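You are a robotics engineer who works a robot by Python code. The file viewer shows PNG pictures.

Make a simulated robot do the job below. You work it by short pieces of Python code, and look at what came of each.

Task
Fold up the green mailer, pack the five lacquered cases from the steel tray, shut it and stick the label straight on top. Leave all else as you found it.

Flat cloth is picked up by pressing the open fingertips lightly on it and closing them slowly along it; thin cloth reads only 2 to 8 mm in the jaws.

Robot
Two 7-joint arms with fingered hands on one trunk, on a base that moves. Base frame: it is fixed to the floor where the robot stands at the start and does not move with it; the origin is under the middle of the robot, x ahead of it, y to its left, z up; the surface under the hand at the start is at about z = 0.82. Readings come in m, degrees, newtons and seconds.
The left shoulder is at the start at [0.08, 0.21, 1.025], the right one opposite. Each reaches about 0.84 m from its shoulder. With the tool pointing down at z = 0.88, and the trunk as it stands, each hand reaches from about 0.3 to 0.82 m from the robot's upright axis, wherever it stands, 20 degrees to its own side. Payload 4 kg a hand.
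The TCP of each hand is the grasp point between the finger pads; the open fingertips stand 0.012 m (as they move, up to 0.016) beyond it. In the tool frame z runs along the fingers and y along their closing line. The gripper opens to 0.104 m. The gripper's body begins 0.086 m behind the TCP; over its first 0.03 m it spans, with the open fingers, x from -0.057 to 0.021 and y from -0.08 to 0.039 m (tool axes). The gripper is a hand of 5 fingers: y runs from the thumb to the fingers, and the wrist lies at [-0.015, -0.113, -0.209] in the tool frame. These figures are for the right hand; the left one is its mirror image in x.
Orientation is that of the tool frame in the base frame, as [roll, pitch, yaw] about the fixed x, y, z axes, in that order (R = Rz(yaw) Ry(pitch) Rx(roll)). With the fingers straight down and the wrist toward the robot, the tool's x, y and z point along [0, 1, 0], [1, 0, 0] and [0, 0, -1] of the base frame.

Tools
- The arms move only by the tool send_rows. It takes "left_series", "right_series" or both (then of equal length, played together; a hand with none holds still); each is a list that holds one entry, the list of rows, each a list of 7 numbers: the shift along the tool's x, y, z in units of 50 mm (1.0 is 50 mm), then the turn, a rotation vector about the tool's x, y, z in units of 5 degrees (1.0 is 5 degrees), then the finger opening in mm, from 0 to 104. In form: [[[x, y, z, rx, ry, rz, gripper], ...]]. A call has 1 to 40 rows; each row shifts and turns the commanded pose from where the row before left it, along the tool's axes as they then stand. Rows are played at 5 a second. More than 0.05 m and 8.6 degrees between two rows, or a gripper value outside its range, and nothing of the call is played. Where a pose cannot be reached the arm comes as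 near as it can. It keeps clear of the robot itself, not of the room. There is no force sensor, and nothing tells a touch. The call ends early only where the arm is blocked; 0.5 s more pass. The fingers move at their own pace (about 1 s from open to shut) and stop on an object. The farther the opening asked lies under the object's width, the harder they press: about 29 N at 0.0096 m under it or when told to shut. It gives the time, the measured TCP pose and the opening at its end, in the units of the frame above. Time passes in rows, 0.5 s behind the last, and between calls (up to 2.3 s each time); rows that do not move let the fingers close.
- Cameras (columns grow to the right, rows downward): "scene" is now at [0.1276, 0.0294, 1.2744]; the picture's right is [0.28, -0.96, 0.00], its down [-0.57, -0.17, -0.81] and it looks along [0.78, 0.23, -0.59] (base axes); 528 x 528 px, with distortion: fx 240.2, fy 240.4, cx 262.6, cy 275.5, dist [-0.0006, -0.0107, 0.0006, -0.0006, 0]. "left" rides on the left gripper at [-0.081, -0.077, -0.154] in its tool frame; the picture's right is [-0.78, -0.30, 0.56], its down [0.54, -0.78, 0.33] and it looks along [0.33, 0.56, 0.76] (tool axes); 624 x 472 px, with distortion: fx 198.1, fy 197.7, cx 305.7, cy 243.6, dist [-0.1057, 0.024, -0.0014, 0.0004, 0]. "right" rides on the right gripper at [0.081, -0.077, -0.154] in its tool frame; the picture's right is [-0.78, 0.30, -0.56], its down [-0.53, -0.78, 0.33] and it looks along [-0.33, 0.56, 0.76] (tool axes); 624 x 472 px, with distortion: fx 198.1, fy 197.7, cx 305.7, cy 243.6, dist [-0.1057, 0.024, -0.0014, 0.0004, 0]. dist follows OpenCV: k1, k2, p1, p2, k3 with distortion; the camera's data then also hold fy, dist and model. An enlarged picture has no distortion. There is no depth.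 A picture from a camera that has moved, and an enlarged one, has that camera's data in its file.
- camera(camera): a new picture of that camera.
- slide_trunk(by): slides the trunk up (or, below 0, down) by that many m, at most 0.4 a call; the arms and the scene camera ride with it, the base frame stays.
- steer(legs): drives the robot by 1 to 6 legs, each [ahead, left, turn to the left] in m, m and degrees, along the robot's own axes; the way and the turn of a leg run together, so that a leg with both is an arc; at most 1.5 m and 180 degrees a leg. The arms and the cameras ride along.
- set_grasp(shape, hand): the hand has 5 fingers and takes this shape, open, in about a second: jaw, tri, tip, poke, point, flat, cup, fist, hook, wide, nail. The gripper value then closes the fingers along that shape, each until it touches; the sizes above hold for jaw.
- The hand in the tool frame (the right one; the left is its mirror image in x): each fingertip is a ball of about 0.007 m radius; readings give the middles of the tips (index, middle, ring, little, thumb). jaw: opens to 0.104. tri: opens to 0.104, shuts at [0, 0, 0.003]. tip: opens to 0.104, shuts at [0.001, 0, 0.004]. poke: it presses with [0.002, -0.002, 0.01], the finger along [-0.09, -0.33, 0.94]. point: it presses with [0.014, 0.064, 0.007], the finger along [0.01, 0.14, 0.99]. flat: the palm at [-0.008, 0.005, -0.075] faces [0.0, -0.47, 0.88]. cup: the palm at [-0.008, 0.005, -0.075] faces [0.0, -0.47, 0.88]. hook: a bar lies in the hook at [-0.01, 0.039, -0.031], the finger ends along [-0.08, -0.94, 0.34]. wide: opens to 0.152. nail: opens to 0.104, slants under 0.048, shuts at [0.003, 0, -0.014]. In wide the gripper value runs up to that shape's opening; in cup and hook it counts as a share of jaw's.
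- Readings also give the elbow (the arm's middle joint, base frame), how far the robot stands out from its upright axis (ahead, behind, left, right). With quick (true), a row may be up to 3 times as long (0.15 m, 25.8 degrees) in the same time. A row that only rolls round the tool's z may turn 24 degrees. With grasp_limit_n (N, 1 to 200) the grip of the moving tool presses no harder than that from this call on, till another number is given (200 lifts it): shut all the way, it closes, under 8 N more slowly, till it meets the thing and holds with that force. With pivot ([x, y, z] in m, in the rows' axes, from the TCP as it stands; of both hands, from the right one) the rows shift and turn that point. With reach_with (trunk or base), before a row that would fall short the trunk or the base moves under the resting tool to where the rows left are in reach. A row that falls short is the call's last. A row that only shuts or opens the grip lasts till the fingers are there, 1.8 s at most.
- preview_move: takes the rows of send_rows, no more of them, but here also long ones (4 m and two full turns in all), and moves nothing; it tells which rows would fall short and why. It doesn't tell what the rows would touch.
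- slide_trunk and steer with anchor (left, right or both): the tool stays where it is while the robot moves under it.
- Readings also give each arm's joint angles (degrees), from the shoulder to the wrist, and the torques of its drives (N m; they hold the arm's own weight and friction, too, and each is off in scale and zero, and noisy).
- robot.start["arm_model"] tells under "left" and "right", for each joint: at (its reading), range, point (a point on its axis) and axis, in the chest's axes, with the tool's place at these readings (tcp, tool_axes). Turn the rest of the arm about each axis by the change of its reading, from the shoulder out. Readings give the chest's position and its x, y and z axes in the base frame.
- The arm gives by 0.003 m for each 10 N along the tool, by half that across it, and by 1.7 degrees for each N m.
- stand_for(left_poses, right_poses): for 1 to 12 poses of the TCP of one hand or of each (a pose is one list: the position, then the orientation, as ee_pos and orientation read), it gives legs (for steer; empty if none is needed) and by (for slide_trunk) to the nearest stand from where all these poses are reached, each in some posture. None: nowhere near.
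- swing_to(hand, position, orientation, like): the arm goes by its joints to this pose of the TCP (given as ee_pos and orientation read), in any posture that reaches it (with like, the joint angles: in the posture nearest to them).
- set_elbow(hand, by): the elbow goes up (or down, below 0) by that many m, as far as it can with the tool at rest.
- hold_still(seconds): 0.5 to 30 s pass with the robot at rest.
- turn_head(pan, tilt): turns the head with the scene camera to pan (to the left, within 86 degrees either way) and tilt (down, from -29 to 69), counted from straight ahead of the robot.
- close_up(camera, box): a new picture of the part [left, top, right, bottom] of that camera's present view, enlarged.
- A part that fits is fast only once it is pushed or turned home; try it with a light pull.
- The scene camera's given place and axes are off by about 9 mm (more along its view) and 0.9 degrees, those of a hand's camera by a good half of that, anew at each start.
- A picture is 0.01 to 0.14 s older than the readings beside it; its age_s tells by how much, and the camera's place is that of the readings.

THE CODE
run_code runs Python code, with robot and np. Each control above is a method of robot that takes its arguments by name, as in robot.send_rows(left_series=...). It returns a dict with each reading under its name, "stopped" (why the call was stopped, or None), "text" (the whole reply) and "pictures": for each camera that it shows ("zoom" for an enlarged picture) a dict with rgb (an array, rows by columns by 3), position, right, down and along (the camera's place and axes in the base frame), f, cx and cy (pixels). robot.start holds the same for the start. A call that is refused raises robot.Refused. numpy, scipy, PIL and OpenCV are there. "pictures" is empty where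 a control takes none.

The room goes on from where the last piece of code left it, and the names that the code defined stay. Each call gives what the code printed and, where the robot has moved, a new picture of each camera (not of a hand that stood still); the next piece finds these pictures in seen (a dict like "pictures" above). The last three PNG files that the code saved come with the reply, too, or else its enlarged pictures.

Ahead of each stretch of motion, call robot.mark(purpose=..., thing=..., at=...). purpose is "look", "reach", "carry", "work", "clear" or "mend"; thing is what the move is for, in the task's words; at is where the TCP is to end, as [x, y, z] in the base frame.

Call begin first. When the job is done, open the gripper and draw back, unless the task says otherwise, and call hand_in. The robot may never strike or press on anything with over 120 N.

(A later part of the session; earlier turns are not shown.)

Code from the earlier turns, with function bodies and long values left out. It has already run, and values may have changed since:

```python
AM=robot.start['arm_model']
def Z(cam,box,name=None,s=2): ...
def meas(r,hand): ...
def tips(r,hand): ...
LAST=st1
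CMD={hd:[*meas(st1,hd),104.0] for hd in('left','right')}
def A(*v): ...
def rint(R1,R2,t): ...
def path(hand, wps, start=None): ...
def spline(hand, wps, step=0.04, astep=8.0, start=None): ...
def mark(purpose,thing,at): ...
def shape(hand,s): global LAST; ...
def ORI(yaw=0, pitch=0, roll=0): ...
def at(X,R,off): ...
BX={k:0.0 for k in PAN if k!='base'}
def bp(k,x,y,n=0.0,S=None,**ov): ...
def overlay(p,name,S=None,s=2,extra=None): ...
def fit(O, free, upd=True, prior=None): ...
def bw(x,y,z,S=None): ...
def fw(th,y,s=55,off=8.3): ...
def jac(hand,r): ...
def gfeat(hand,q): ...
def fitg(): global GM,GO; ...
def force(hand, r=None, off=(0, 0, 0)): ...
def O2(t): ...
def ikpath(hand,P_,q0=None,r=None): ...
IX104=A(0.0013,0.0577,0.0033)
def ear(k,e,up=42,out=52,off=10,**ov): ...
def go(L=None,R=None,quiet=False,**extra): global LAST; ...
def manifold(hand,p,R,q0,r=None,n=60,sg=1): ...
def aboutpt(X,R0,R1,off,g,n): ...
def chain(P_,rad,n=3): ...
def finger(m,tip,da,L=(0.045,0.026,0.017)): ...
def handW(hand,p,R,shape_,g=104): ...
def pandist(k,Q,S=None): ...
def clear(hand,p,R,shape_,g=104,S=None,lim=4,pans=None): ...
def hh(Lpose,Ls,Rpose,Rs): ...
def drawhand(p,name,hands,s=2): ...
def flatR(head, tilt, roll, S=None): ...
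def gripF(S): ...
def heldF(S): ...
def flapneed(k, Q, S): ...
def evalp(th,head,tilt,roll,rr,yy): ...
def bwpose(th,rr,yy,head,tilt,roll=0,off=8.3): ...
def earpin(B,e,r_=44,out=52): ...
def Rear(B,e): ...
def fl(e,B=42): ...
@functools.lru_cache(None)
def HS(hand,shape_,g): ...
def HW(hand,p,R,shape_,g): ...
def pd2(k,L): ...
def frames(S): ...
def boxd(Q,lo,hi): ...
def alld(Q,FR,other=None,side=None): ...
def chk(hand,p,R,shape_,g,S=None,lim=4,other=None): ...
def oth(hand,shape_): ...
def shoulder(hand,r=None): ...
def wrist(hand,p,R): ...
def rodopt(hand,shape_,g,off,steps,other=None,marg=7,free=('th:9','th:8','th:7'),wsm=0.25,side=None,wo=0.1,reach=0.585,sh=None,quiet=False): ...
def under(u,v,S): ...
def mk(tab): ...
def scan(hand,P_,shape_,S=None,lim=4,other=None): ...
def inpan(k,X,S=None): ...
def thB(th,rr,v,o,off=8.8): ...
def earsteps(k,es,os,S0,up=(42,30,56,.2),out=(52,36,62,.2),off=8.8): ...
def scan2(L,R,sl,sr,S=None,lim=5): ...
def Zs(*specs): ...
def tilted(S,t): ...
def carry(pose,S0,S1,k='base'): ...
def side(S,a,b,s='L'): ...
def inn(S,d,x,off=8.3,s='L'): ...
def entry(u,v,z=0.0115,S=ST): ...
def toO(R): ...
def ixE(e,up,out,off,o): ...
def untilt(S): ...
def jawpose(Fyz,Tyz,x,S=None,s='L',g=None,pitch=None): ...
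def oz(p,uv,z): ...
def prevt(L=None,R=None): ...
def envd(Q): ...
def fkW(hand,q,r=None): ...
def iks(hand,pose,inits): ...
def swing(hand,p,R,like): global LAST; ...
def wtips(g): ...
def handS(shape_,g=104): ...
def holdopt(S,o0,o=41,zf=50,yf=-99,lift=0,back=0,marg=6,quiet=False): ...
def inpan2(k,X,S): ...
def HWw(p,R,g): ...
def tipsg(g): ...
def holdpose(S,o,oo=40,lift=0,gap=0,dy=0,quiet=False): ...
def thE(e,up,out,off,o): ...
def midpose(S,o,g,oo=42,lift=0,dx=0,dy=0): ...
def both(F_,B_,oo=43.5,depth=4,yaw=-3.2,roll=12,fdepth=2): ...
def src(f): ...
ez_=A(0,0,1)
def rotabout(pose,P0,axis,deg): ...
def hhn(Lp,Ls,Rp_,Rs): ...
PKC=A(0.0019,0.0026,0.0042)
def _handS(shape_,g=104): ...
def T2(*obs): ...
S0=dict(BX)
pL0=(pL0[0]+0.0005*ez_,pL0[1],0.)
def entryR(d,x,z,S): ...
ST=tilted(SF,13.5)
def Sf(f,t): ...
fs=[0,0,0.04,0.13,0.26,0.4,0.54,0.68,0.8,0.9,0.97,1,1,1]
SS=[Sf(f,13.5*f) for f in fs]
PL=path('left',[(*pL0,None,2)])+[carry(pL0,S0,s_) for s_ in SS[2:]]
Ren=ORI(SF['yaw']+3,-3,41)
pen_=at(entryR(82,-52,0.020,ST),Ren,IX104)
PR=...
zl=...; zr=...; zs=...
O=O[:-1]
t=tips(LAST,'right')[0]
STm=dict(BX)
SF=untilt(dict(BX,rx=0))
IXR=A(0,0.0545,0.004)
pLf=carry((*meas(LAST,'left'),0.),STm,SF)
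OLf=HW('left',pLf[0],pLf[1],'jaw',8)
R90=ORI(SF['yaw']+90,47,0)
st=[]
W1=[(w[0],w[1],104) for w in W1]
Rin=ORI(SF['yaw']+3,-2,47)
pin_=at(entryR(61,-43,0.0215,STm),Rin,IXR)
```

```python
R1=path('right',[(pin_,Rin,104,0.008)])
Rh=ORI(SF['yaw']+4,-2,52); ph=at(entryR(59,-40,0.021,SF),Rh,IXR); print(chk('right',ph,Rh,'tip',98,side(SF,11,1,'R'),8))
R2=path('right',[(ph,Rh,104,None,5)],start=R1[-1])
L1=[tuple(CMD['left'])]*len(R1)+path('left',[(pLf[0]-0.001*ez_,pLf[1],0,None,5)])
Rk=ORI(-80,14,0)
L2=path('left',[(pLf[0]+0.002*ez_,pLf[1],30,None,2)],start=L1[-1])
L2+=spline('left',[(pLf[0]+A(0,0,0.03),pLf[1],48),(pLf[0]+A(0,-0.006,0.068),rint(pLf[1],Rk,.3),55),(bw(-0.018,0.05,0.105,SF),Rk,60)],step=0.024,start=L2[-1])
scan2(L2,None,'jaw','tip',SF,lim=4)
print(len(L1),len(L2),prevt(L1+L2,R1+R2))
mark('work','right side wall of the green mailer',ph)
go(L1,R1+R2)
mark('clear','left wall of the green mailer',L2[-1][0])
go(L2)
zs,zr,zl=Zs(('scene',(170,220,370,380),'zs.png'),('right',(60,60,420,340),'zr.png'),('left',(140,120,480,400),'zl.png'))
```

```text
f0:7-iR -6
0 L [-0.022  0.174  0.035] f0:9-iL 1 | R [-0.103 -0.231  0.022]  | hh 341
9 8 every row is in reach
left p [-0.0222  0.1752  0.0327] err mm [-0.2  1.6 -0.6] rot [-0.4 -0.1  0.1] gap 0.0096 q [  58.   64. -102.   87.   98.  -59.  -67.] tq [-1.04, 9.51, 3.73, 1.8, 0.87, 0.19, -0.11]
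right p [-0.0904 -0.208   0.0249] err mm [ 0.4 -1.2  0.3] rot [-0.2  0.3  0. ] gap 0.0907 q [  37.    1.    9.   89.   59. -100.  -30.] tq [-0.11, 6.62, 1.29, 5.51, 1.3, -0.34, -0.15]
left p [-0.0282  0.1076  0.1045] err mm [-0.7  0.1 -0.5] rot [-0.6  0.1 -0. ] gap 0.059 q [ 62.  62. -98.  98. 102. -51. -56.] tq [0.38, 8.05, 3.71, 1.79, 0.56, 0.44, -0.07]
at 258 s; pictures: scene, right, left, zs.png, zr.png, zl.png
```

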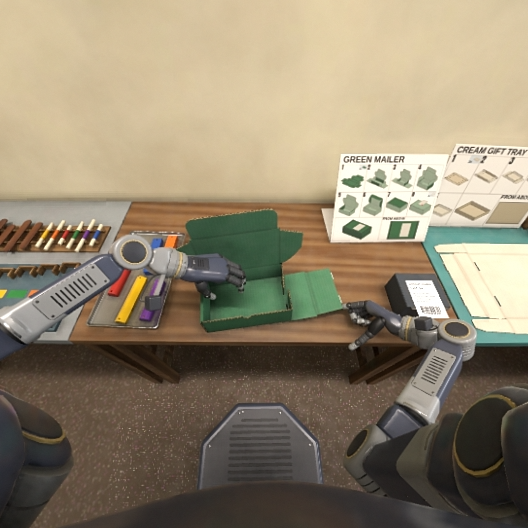

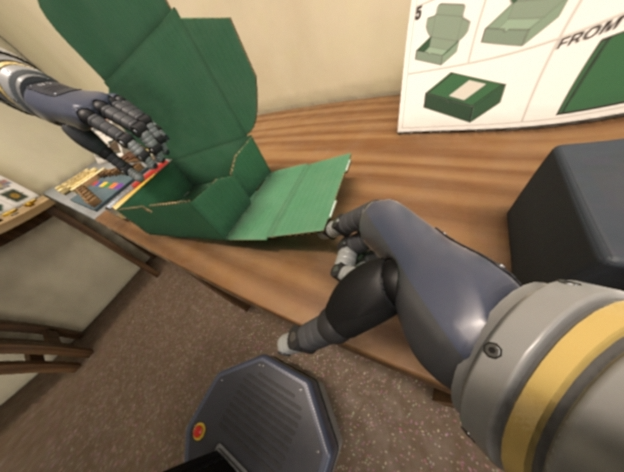

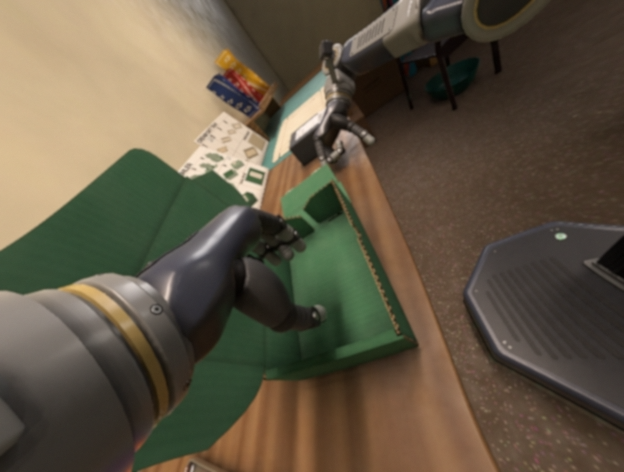

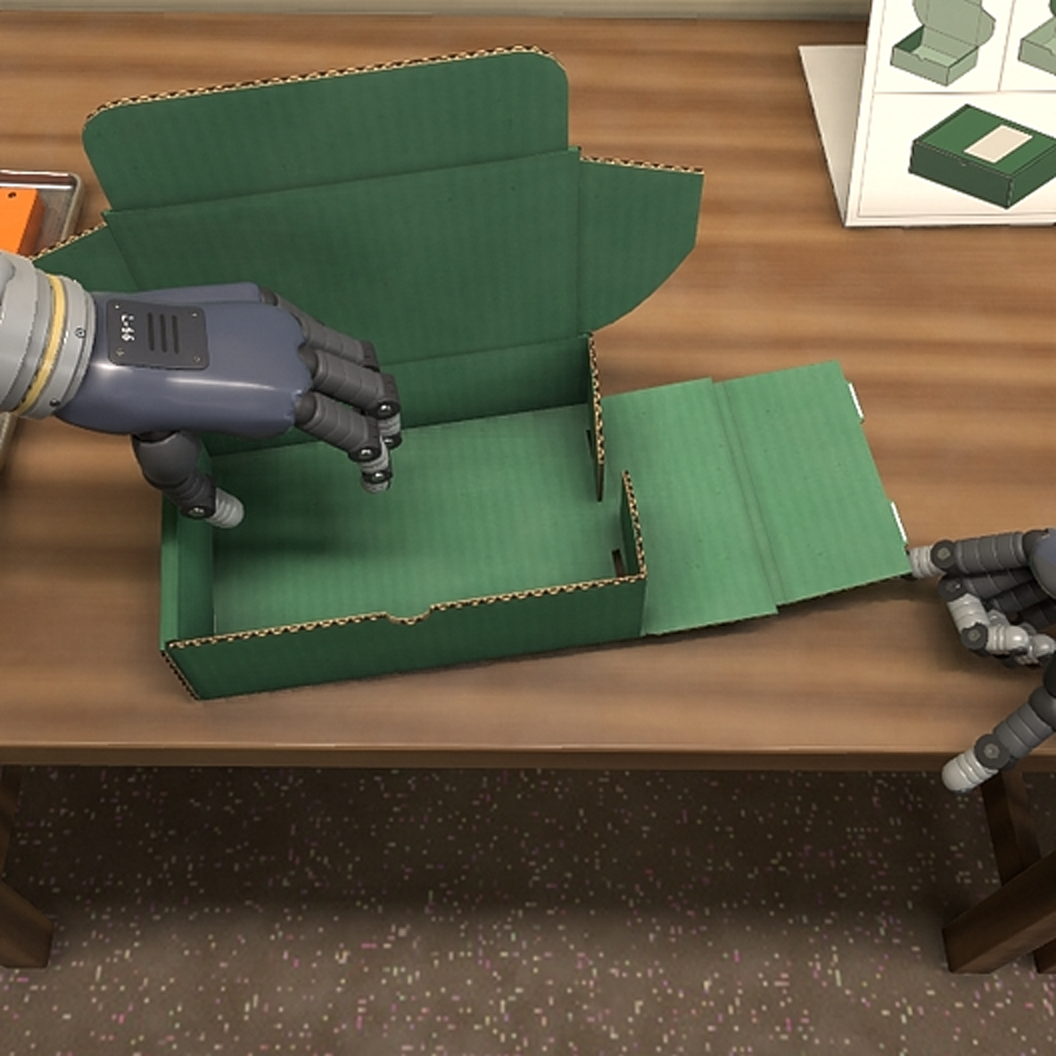

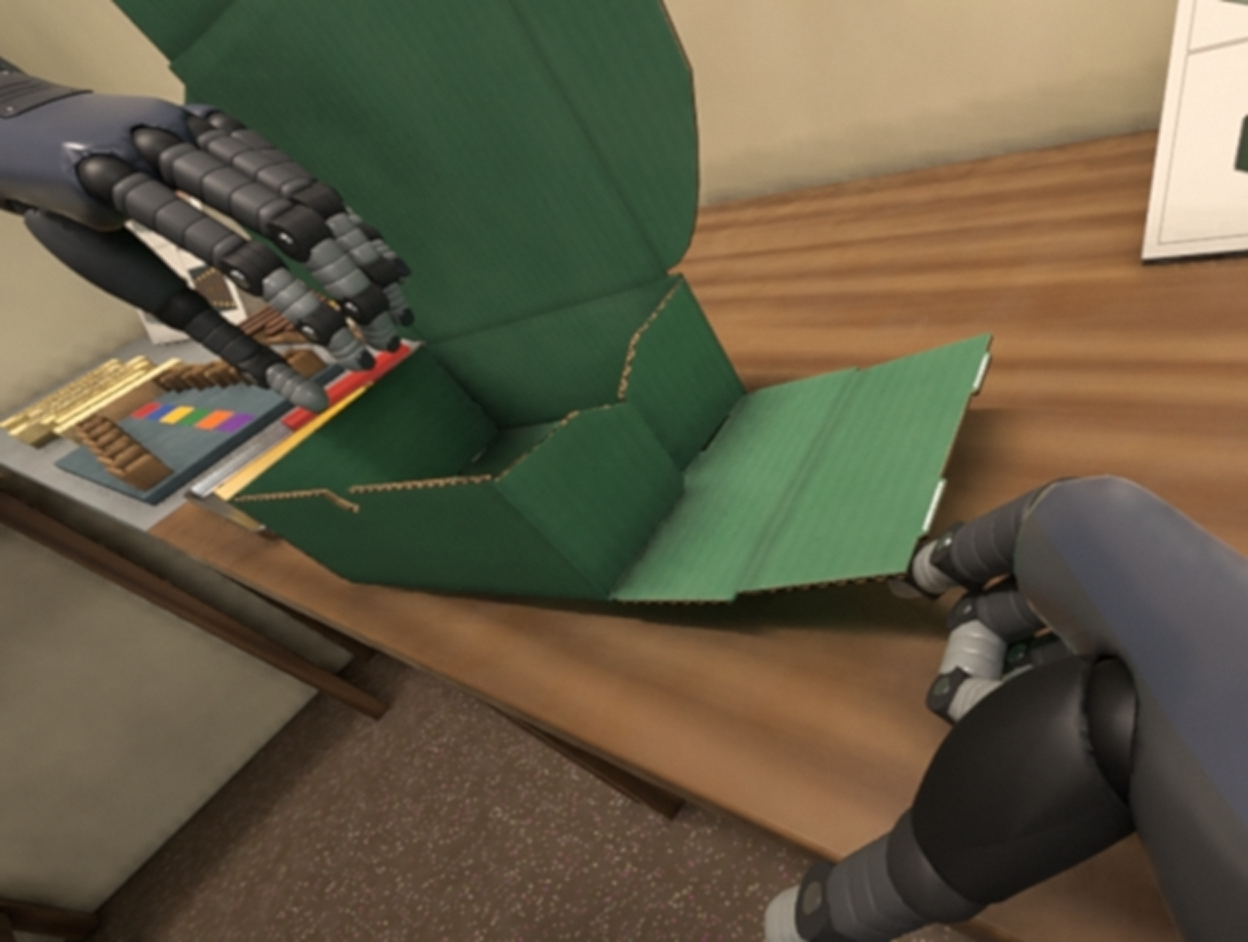

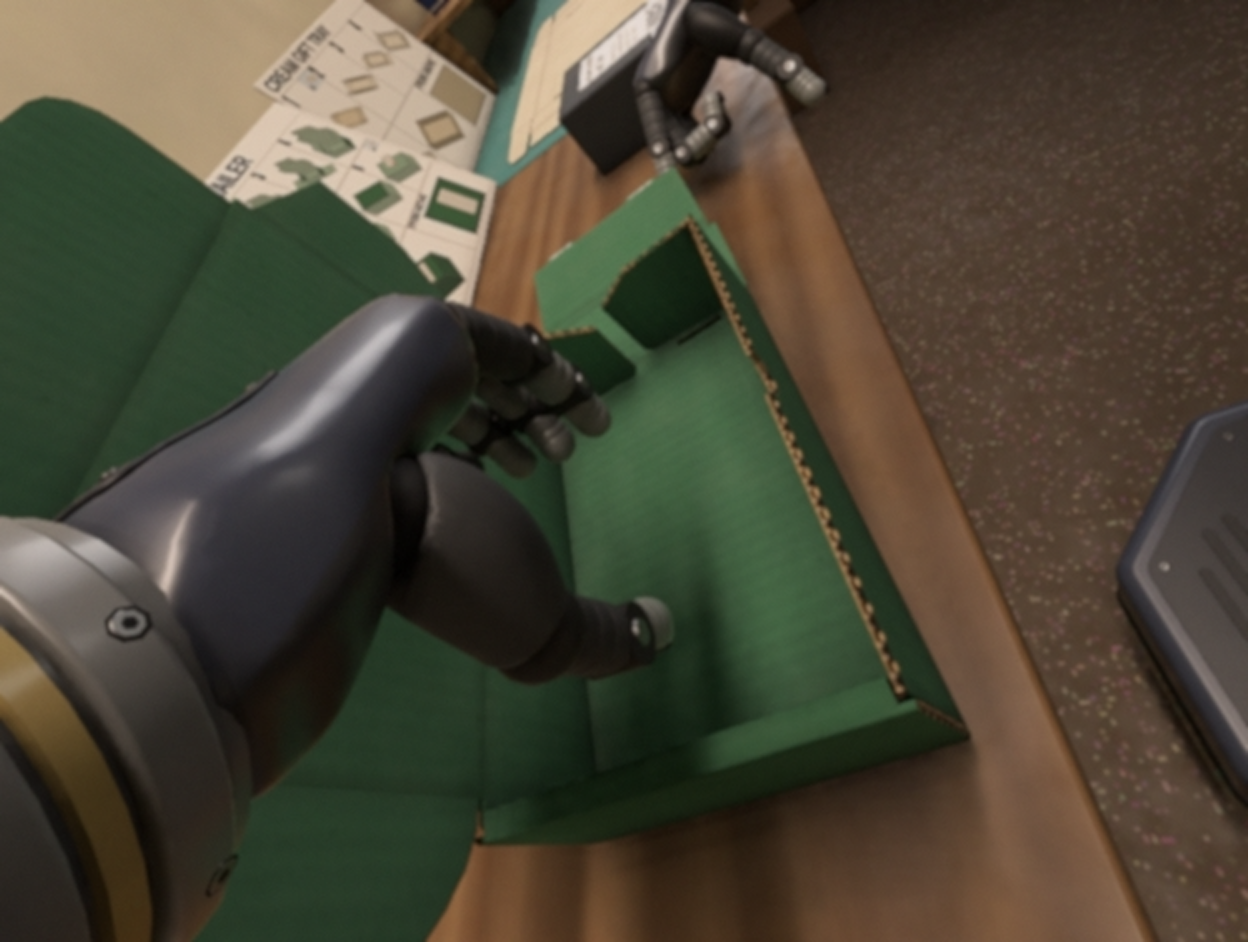

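```python
BX.update(SF); BX.update(rx=-3,z=8,yaw=7)
O=[(zs,(198,698),'base',(-74.7,117.7)),(zs,(170,645),'F',(-143,115)),(zs,(385,615),'F',(-143,10.5)),(zs,(644,574),'F',(-143,-115)),(zs,(703,172),'dR',(261.5,-167)),(zs,(104,212),'lid',(289.5,107.5)),(zs,(580,148),'lid',(289.5,-107.5)),(zs,(777,613),'sR',(-75.5,-188)),(zs,(711,379),'sR',(75.5,-188)),(zs,(911,571),'iR',(-68.4,-261)),(zs,(835,361),'iR',(68.4,-261)),(zs,(591,334),'B',(144.5,-115)),(zs,(600,499),'eBR',(81,-185)),(zs,(627,472),'eFR',(-125.4,-185)),(zs,(643,636),'sR',(-75.5,-117.7)),
(zr,(903,575),'iR',(-68.4,-261)),(zr,(990,336),'iR',(68.4,-261)),(zr,(733,599),'sR',(-75.5,-188)),(zr,(613,599),'sR',(-75.5,-117.7)),(zr,(496,480),'F',(-143,-115)),(zr,(680,276),'B',(144.5,-115)),(zr,(622,396),'eBR',(126.5,-185)),(zr,(683,480),'eFR',(-81,-185)),(zr,(350,580),'base',(-74.7,117.7)),
(zl,(968,738),'base',(-74.7,117.7)),(zl,(691,218),'F',(-143,-115)),(zl,(606,305),'eFR',(-125.4,-185)),(zl,(903,696),'F',(-143,115)),(zl,(675,169),'iR',(-68.4,-261)),(zl,(537,275),'iR',(68.4,-261))]
fit(O,['x','y','z','yaw','ry','rx','B','lid','F','eBR','eFR','sR','iR'])
t=tips(LAST,'right')[0]; print(t,inpan('iR',t),LAST['right_fingertips'][0])
print([bp('base',x,y,-1.25)[2].round(4) for x in(-74.7,74.7) for y in(117,-117)])
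z2=Z('right',(280,190,380,265),'zr.png')
```

```text
{'x': -7.0, 'y': 58.6, 'z': 10.0, 'yaw': 6.3, 'ry': 0.2, 'rx': -3.9, 'B': 90.9, 'lid': 0.2, 'F': 90.0, 'eBR': 94.9, 'eFR': 85.1, 'sR': 5.2, 'iR': 2.9} res mm [1.3 1.7 0.9 2.9 0.7 0.9 0.2 0.5 0.5 1.6 2.  0.2 2.2 0.9 0.9 0.7 0.5 1.1 1.2 2.9 1.  0.5 1.2 1.7 2.9 2.1 4.2 2.  2.9 3.8]
[-0.0346 -0.1975  0.0216] [ -55.7 -249.7  -20.5] [-0.0003, 0.0567, 0.003]
[np.float64(0.0011), np.float64(0.0169), np.float64(0.0006), np.float64(0.0163)]
at 260 s; pictures: zr.png
```

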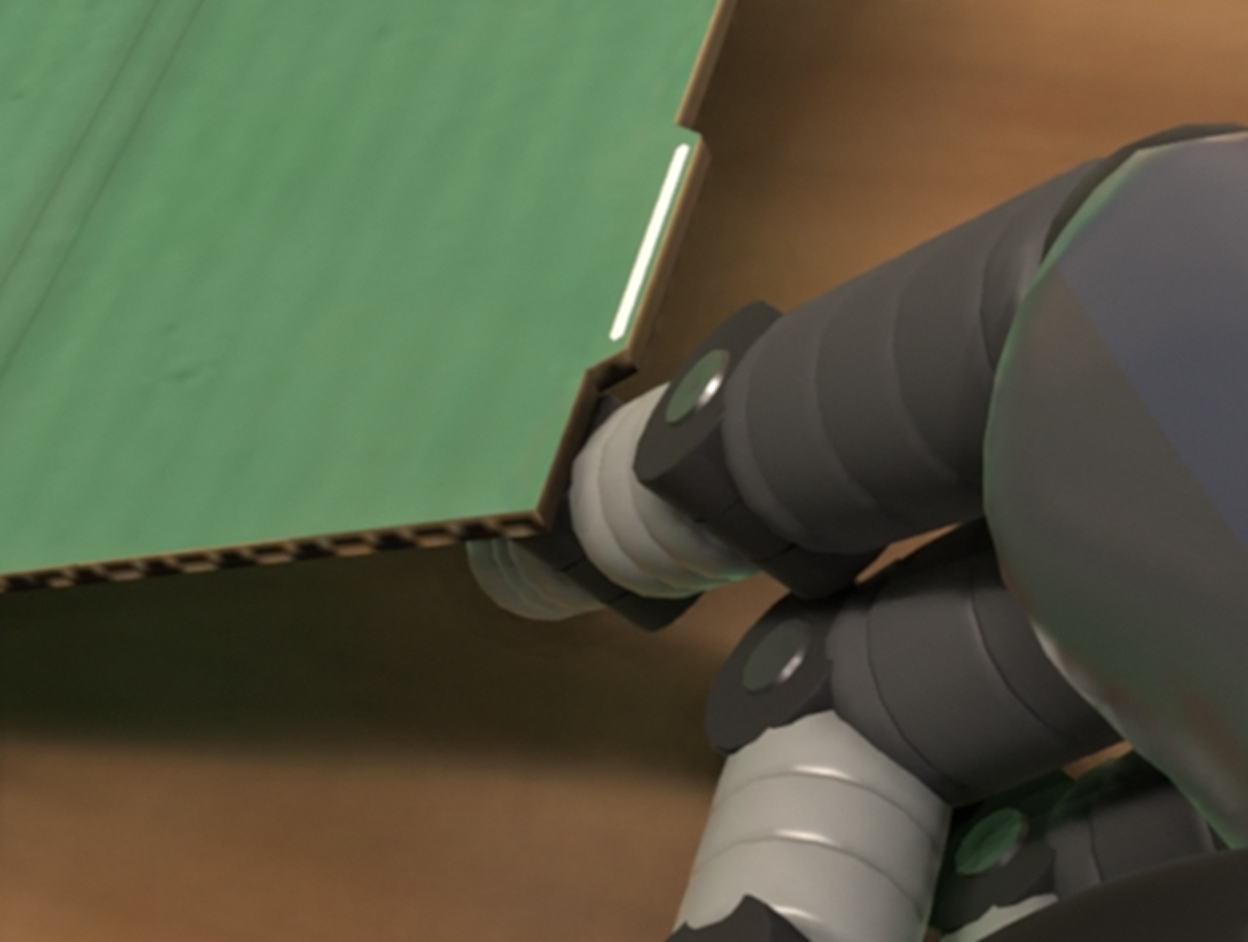

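```python
PKL=PKC*A(-1,1,1)
SF=dict(BX,rx=0,ry=0,z=2,y=BX['y']-0.3)
Rk=ORI(-72,17,0); pk=at(bw(-0.012,0.036,0.0105,SF),Rk,PKL); print(pk,chk('left',pk,Rk,'poke',0,SF,25))
OLf=HW('left',pk,Rk,'poke',0)
IXR=A(0,0.056,0.0035)
Rc=CMD['right'][1]; R90=ORI(SF['yaw']+90,47,0); st=[]
for a,f_,d,x in[(24,.1,57,-53),(38,.3,55,-46),(52,.52,53,-38),(66,.72,52,-30),(78,.88,51,-24),(89,1,50,-19)]:
    S=side(SF,a,0.23*a,'R')
    st.append(dict(n=a,S=S,pt=(lambda u,v,S=S:inn(S,u,v,s='R')),u=(d,d-4,d+2,.5),v=(x,x-4,x+4,.5),o=toO(rint(Rc,R90,f_))))
W1=rodopt('right','tip',100,IXR,st,OLf,free=('f0:9','f0:8','f0:7','f0:6'),side={'iR':-1},wo=0.25,marg=5,wsm=0.1)
W1=[(w[0],w[1],104) for w in W1]
print([q[0].astype(int).tolist() for q in ikpath('right',W1)],CMD['right'][0],toO(Rc))
L1=spline('left',[(pk+A(0,0.003,0.045),Rk,104),(pk+0.006*ez_,Rk,104)],step=0.025,start=(CMD['left'][0],CMD['left'][1],104))
L1+=path('left',[(pk-0.012*ez_,Rk,104,None,3)],start=L1[-1])
R3=[tuple(CMD['right'])]*(len(L1)-1)+spline('right',W1[:3],step=0.016,astep=6)
scan2(L1,None,'poke','tip',BX,lim=8); print(len(L1),len(R3),prevt(L1,R3))
```

```text
[-0.0222  0.0969  0.0138] f0:9-base 0 th:3-eFL 8 th:3-sL 10 th:2-pL 8 th:3-iL 4 f0:9-table 4
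24 [ 57. -53.  21.   9.  53.] [-0.087 -0.201  0.056] reach 0.400 c0 | f0:7-iR -1
38 [ 55. -46.  45.  27.  44.] [-0.076 -0.186  0.074] reach 0.412 c0 | f0:9-iR -1
52 [ 53. -38.  65.  39.  32.] [-0.059 -0.164  0.085] reach 0.439 c0 | f0:9-iR -1
66 [ 52. -30.  80.  45.  19.] [-0.04  -0.133  0.09 ] reach 0.464 c0 | f0:9-iR -0
78 [ 51. -24.  89.  47.   8.] [-0.024 -0.103  0.089] reach 0.487 c0 | f0:9-iR 0
89 [ 50. -19.  96.  47.   0.] [-0.011 -0.075  0.083] reach 0.506 c0 | f0:9-iR 0
[[39, 4, 6, 89, 65, -104, -32], [43, 7, -1, 86, 72, -106, -45], [47, 13, -15, 79, 81, -106, -59], [50, 20, -31, 71, 92, -103, -73], [48, 28, -45, 64, 102, -99, -87], [42, 34, -51, 58, 109, -96, -99]] [-0.0908 -0.2067  0.0246] (np.float64(6.29785601791141), np.float64(-1.9999999999999996), np.float64(52.0))
3 L [-0.022  0.097  0.02 ] f0:9-base 1 th:3-iL 8 | R [-0.09  -0.208  0.025]  | hh 264
4 L [-0.022  0.097  0.014] f0:9-base -5 th:3-iL 7 f0:9-table 4 | R [-0.09  -0.208  0.025]  | hh 263
5 L [-0.022  0.097  0.008] f0:8-base -6 th:3-iL 7 f0:9-table -2 | R [-0.09  -0.208  0.025]  | hh 263
6 L [-0.022  0.097  0.002] f0:7-base -7 wrist:0-sL 4 wrist:0-pL 4 wrist:0-iL 5 f0:9-table -8 | R [-0.09  -0.208  0.025]  | hh 262
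7 15 every row is in reach
at 262 s; pictures: scene
```

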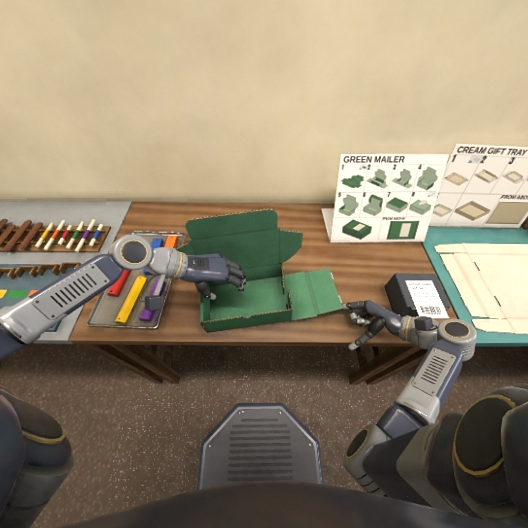

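```python
z2=Z('right',(280,190,380,265),'zr.png')
```

```text
at 264 s; pictures: zr.png
```

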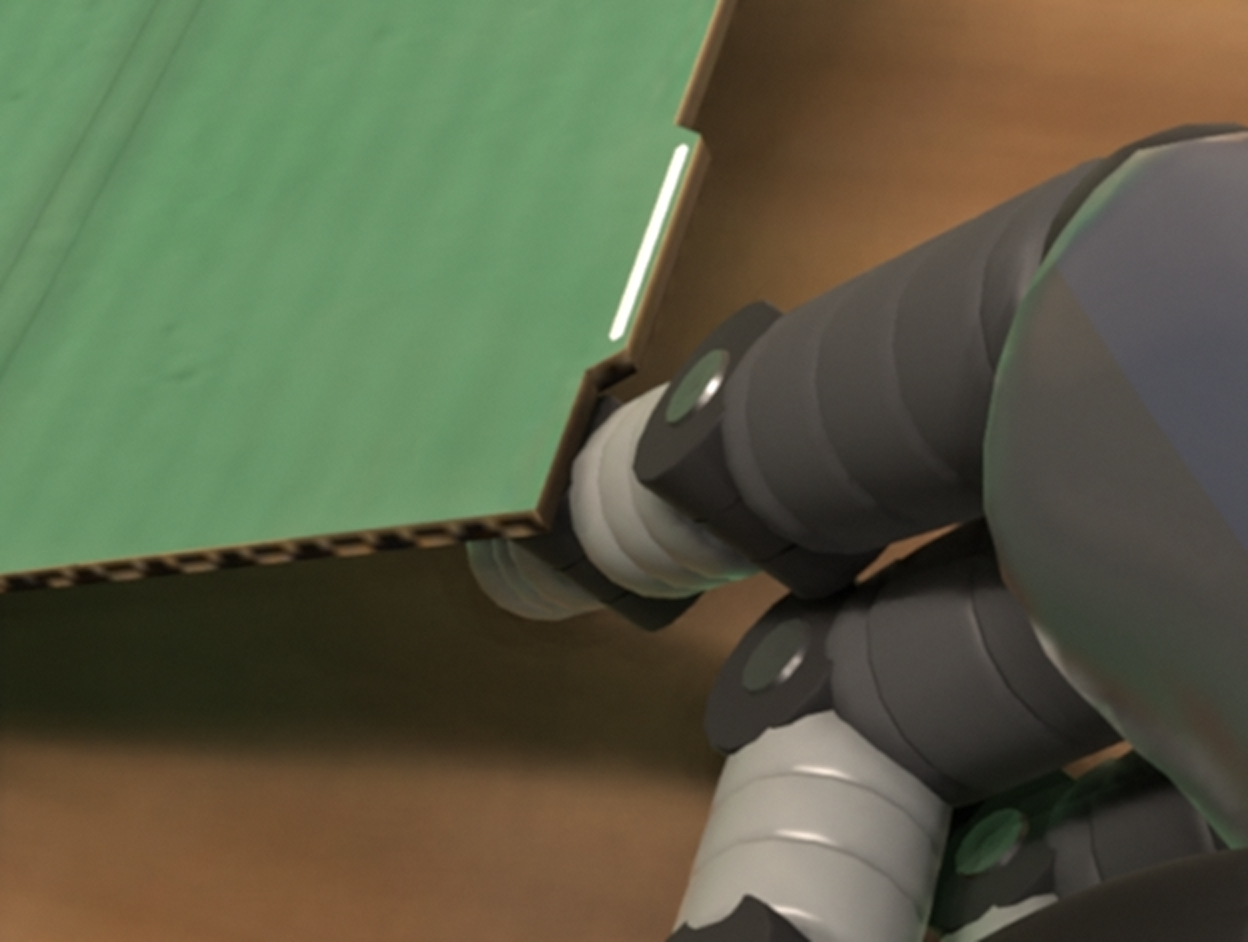

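```python
Rk=ORI(-72,13,0); pk=at(bw(-0.012,0.031,0.0105,SF),Rk,PKL); print(pk,chk('left',pk,Rk,'poke',0,SF,15))
L1=spline('left',[(pk+A(0,0.003,0.045),Rk,104),(pk+0.008*ez_,Rk,104)],step=0.025,start=(CMD['left'][0],CMD['left'][1],104))
L1+=path('left',[(pk-0.012*ez_,Rk,104,None,3)],start=L1[-1])
R3=[tuple(CMD['right'])]*(len(L1)-1)+spline('right',W1[:3],step=0.016,astep=6)
mark('work','right side wall of the green mailer',W1[2][0])
shape('left','poke')
go(L1,R3); print(force('left'),force('right',off=IXR))
zs,zr,zl=Zs(('scene',(170,220,370,380),'zs.png'),('right',(140,100,500,400),'zr.png'),('left',(140,60,480,340),'zl.png'))
```

```text
[-0.0216  0.0917  0.014 ] f0:9-base 0 th:3-iL 12 f0:9-table 4
left poke 0.0 [[-0.0018, 0.0042, 0.0042], [0.009, -0.0024, -0.0449], [0.0249, -0.0077, -0.0524], [0.0386, -0.0089, -0.0555], [-0.0096, -0.0005, -0.0369]]
left p [-0.0224  0.0898  0.0118] err mm [-0.8 -1.9  9.8] rot [-1.1 -0.1 -0. ] gap 0.0 q [  61.   52. -107.   90.   92.  -38.  -56.] tq [-0.24, 6.76, -1.26, -2.5, -1.35, -0.62, -0.31]
right p [-0.059  -0.1626  0.0851] err mm [0.2 1.1 0.4] rot [-0.1  0.1 -0.2] gap 0.09 q [  32.   13.    5.   79.   77. -110.  -59.] tq [0.78, 8.18, 1.89, 5.7, 1.16, -0.24, -0.09]
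[  1.9  -1.6 -19.6] [0.2 0.2 0.2]
at 272 s; pictures: scene, right, left, zs.png, zr.png, zl.png
```

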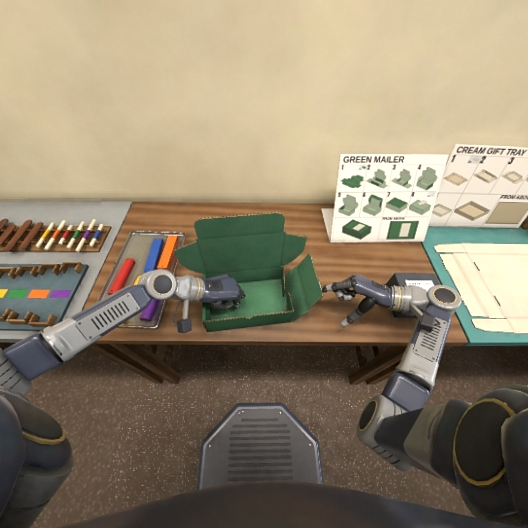

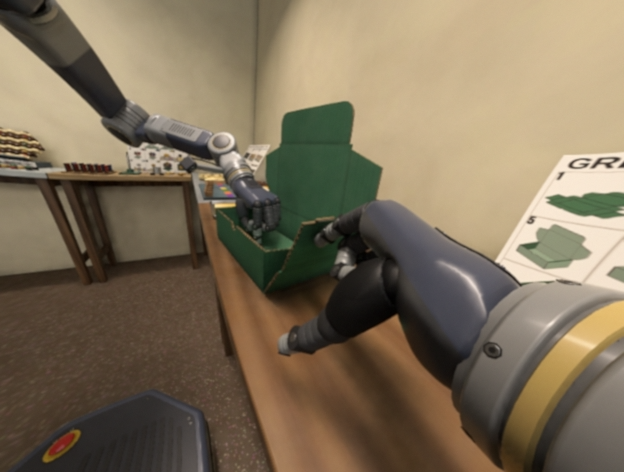

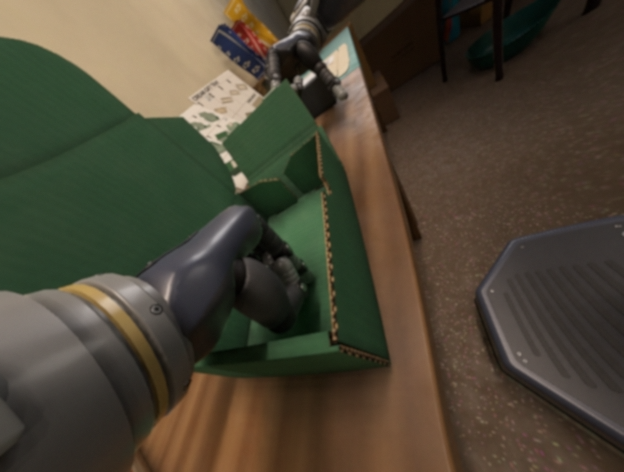

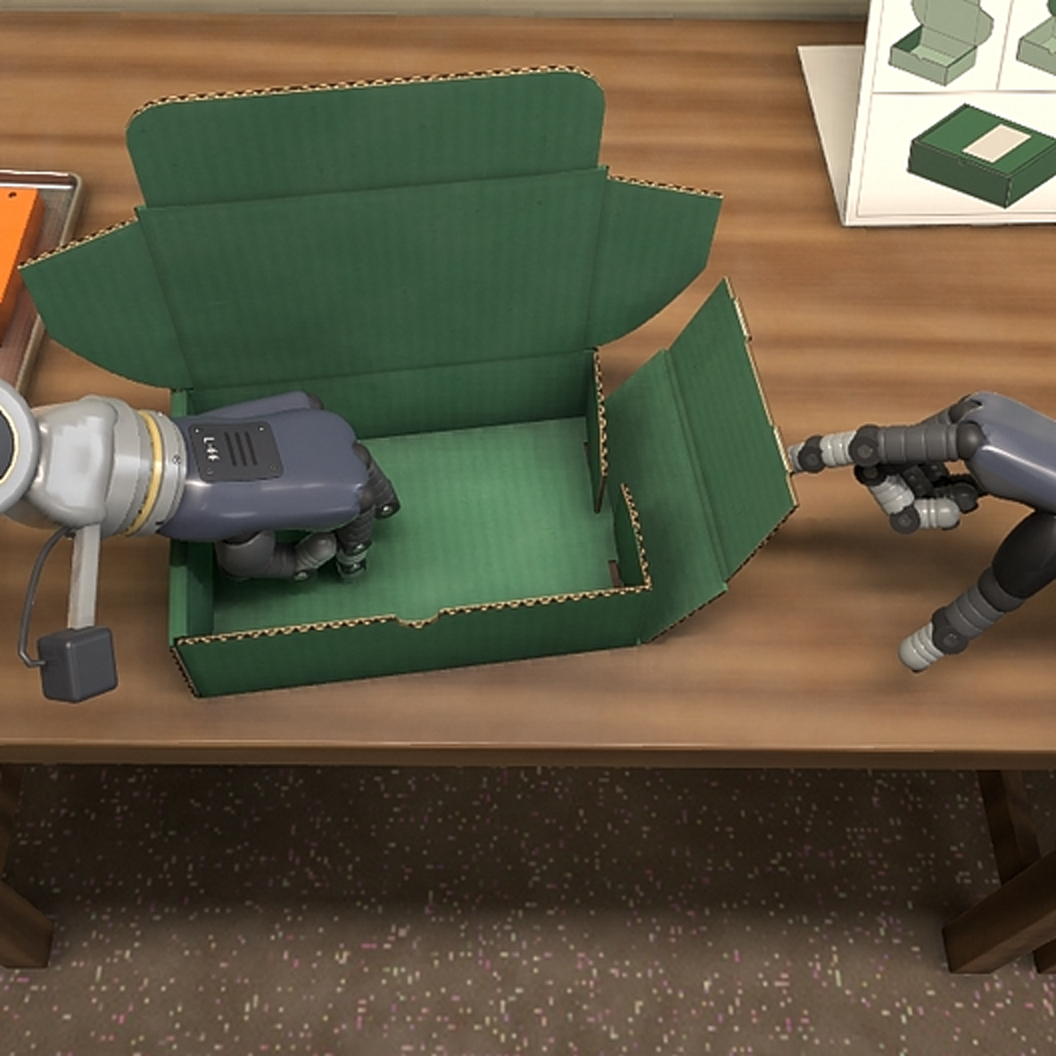

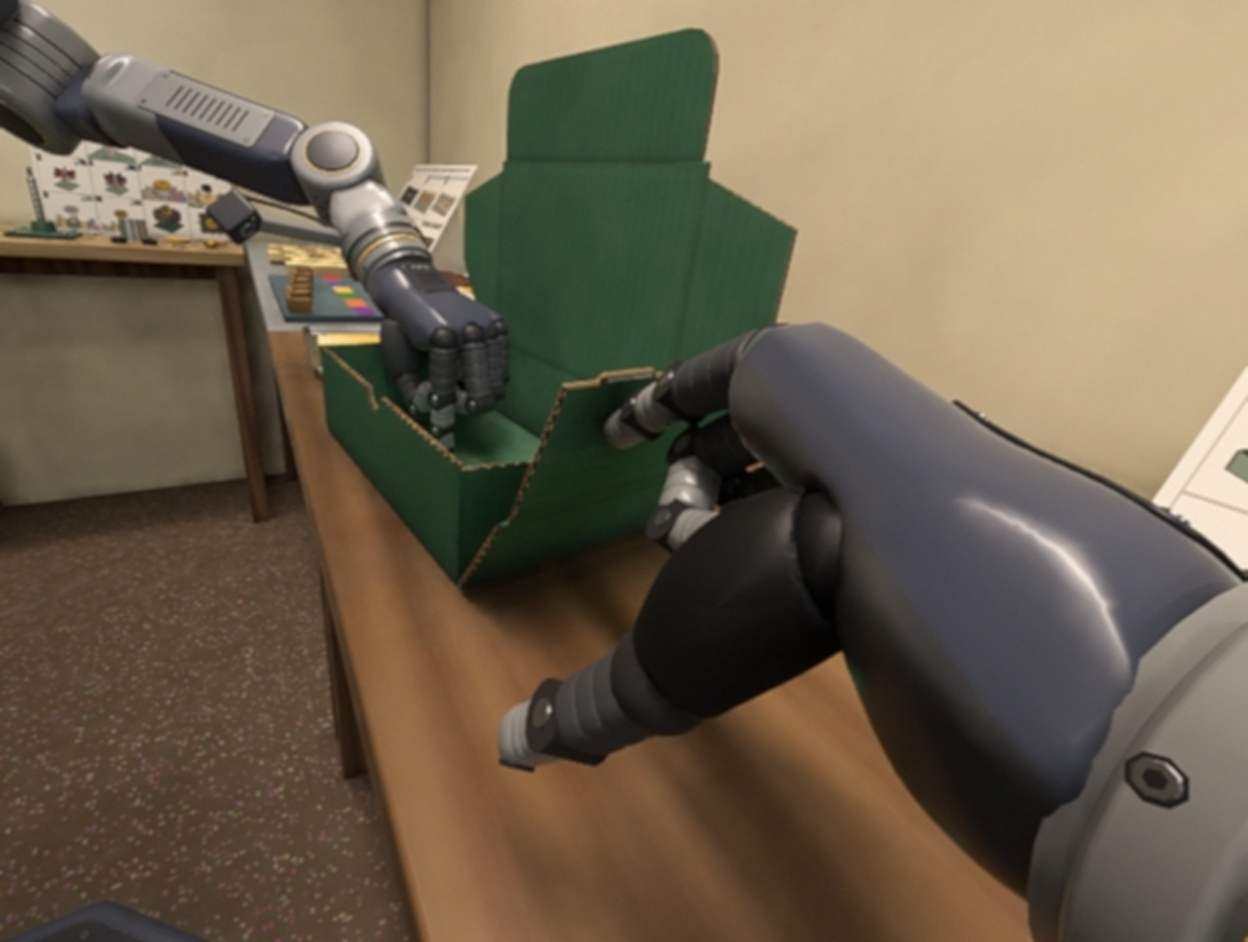

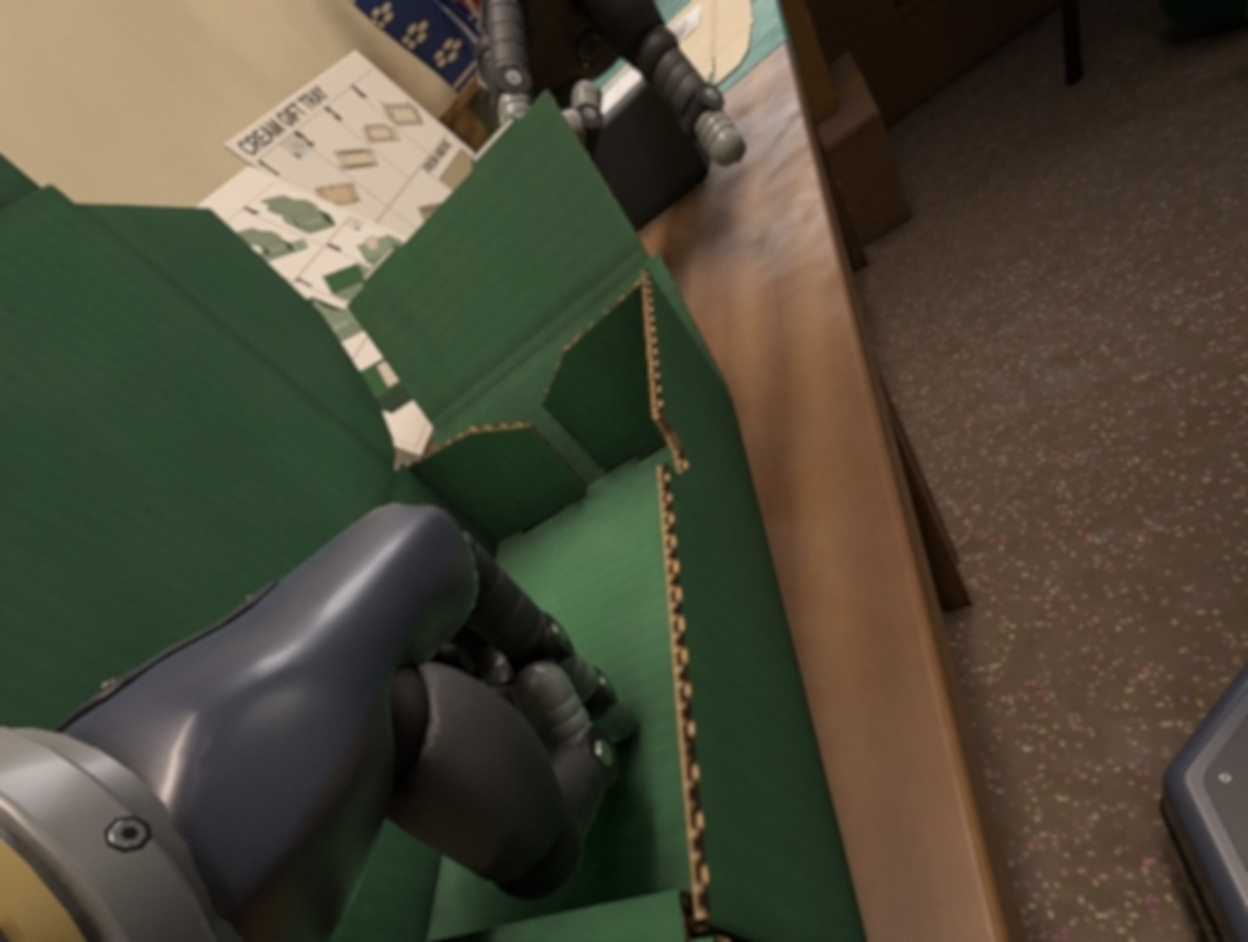

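```python
BX.update(side(SF,52,12,'R'))
O=[(zs,(197,695),'base',(-74.7,117.7)),(zs,(178,641),'F',(-143,115)),(zs,(395,620),'F',(-143,10.5)),(zs,(649,587),'F',(-143,-115)),(zs,(721,196),'dR',(261.5,-167)),(zs,(20,268),'dL',(261.5,167)),(zs,(137,208),'lid',(289.5,107.5)),(zs,(608,167),'lid',(289.5,-107.5)),(zs,(726,592),'sR',(-75.5,-188)),(zs,(665,350),'sR',(75.5,-188)),(zs,(797,508),'iR',(-68.4,-261)),(zs,(726,278),'iR',(68.4,-261)),(zs,(596,349),'B',(144.5,-115)),(zs,(597,511),'eBR',(81,-185)),(zs,(624,485),'eFR',(-125.4,-185)),(zs,(643,642),'sR',(-75.5,-117.7)),
(zr,(564,387),'iR',(-68.4,-261)),(zr,(499,527),'sR',(-75.5,-188)),(zr,(461,588),'sR',(-75.5,-117.7)),(zr,(462,468),'F',(-143,-115)),(zr,(795,231),'dR',(261.5,-167)),(zr,(709,163),'lid',(289.5,-107.5)),(zr,(504,162),'lid',(289.5,107.5)),(zr,(328,427),'base',(-74.7,117.7)),
(zl,(645,275),'F',(-143,-115)),(zl,(546,402),'eFR',(-125.4,-185)),(zl,(547,90),'iR',(-68.4,-261)),(zl,(349,304),'iR',(68.4,-261)),(zl,(208,209),'dR',(261.5,-167)),(zl,(48,186),'lid',(289.5,-107.5)),(zl,(586,490),'eBR',(81,-185))]
fit(O,['x','y','yaw','B','lid','dR','dL','F','eBR','eFR','sR','iR'])
print(inpan('iR',tips(LAST,'right')[0]),LAST['right_fingertips'][0])
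for a in(60,70,80,88):
    S=side(BX,a,0.25*a,'R'); S['iR']=0.2*a
    print(a,[tuple(inpan('dR',bp('iR',71.8-3.4*d/67,-(194+d),S=S),S)) for d in(0,30,67)])
```

```text
{'x': -6.8, 'y': 58.9, 'yaw': 6.2, 'B': 89.8, 'lid': 1.7, 'dR': -0.5, 'dL': 5.5, 'F': 90.6, 'eBR': 95.4, 'eFR': 86.8, 'sR': 56.6, 'iR': 2.6} res mm [1.7 1.2 0.9 1.5 1.3 1.8 1.3 0.3 1.1 1.  1.7 2.7 0.9 1.3 1.4 3.9 1.7 1.9 1.4 1.5 2.  1.2 1.5 1.7 0.3 1.9 1.2 3.8 1.9 2.4 0.1]
[ -35.9 -247.9   -9.5] [-0.0005, 0.0576, 0.0017]
60 [(np.float64(141.5), np.float64(-154.4), np.float64(3.6)), (np.float64(171.5), np.float64(-155.9), np.float64(4.3)), (np.float64(208.4), np.float64(-157.9), np.float64(5.2))]
70 [(np.float64(146.8), np.float64(-142.0), np.float64(3.3)), (np.float64(176.3), np.float64(-136.0), np.float64(4.0)), (np.float64(212.6), np.float64(-128.6), np.float64(4.8))]
80 [(np.float64(149.9), np.float64(-128.8), np.float64(3.1)), (np.float64(176.9), np.float64(-115.7), np.float64(3.8)), (np.float64(210.2), np.float64(-99.5), np.float64(4.7))]
88 [(np.float64(150.7), np.float64(-118.1), np.float64(3.0)), (np.float64(174.5), np.float64(-99.8), np.float64(3.8)), (np.float64(203.8), np.float64(-77.2), np.float64(4.7))]
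at 272 s; pictures: none, as the robot has not moved
```

```python
print(AM['right']['range'])
SF=dict(BX); R90=ORI(SF['yaw']+90,46,0); Rc=CMD['right'][1]; W2=[]
for a,f_,d,x,b in[(68,.45,52,-30,9),(80,.8,51,-24,14),(90,1,49,-19,23)]:
    S=side(SF,a,b,'R'); S.update(eFR=max(87,a)); R=rint(Rc,R90,f_)
    p=at(inn(S,d,x,7,'R'),R,IX104-A(0,0.005,0)); W2.append((p,R,104)); print(a,p.round(3),chk('right',p,R,'tip',104,S,8,oth('left','poke')))
PR=spline('right',W2,step=0.016); print(len(PR),prevt(R=PR))
mark('work','right side wall of the green mailer',W2[-1][0])
go(R=PR); print(force('left'),force('right',off=IXR))
zs,zr,zl=Zs(('scene',(170,220,370,380),'zs.png'),('right',(140,100,500,400),'zr.png'),('left',(140,60,480,340),'zl.png'))
```

```text
[[-107.0, 107.0], [-66.0, 124.0], [-147.0, 147.0], [2.0, 147.0], [-164.0, 164.0], [-115.0, 115.0], [-172.0, 172.0]]
68 [-0.036 -0.137  0.091] f0:9-iR -5
80 [-0.02  -0.102  0.092] f0:9-iR -4
90 [-0.011 -0.066  0.081] f0:9-iR -1
8 every row is in reach
right p [-0.0122 -0.0663  0.0814] err mm [-1.2 -0.   0.1] rot [ 0.1 -0.1  0.3] gap 0.0892 q [  18.   27.   -7.   59.   84. -108.  -97.] tq [0.4, 10.79, 2.11, 5.52, 0.97, 0.08, -0.12]
[  5.1  -6.  -20.9] [ 1.2  2.3 -1.3]
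at 277 s; pictures: scene, right, zs.png, zr.png, zl.png
```

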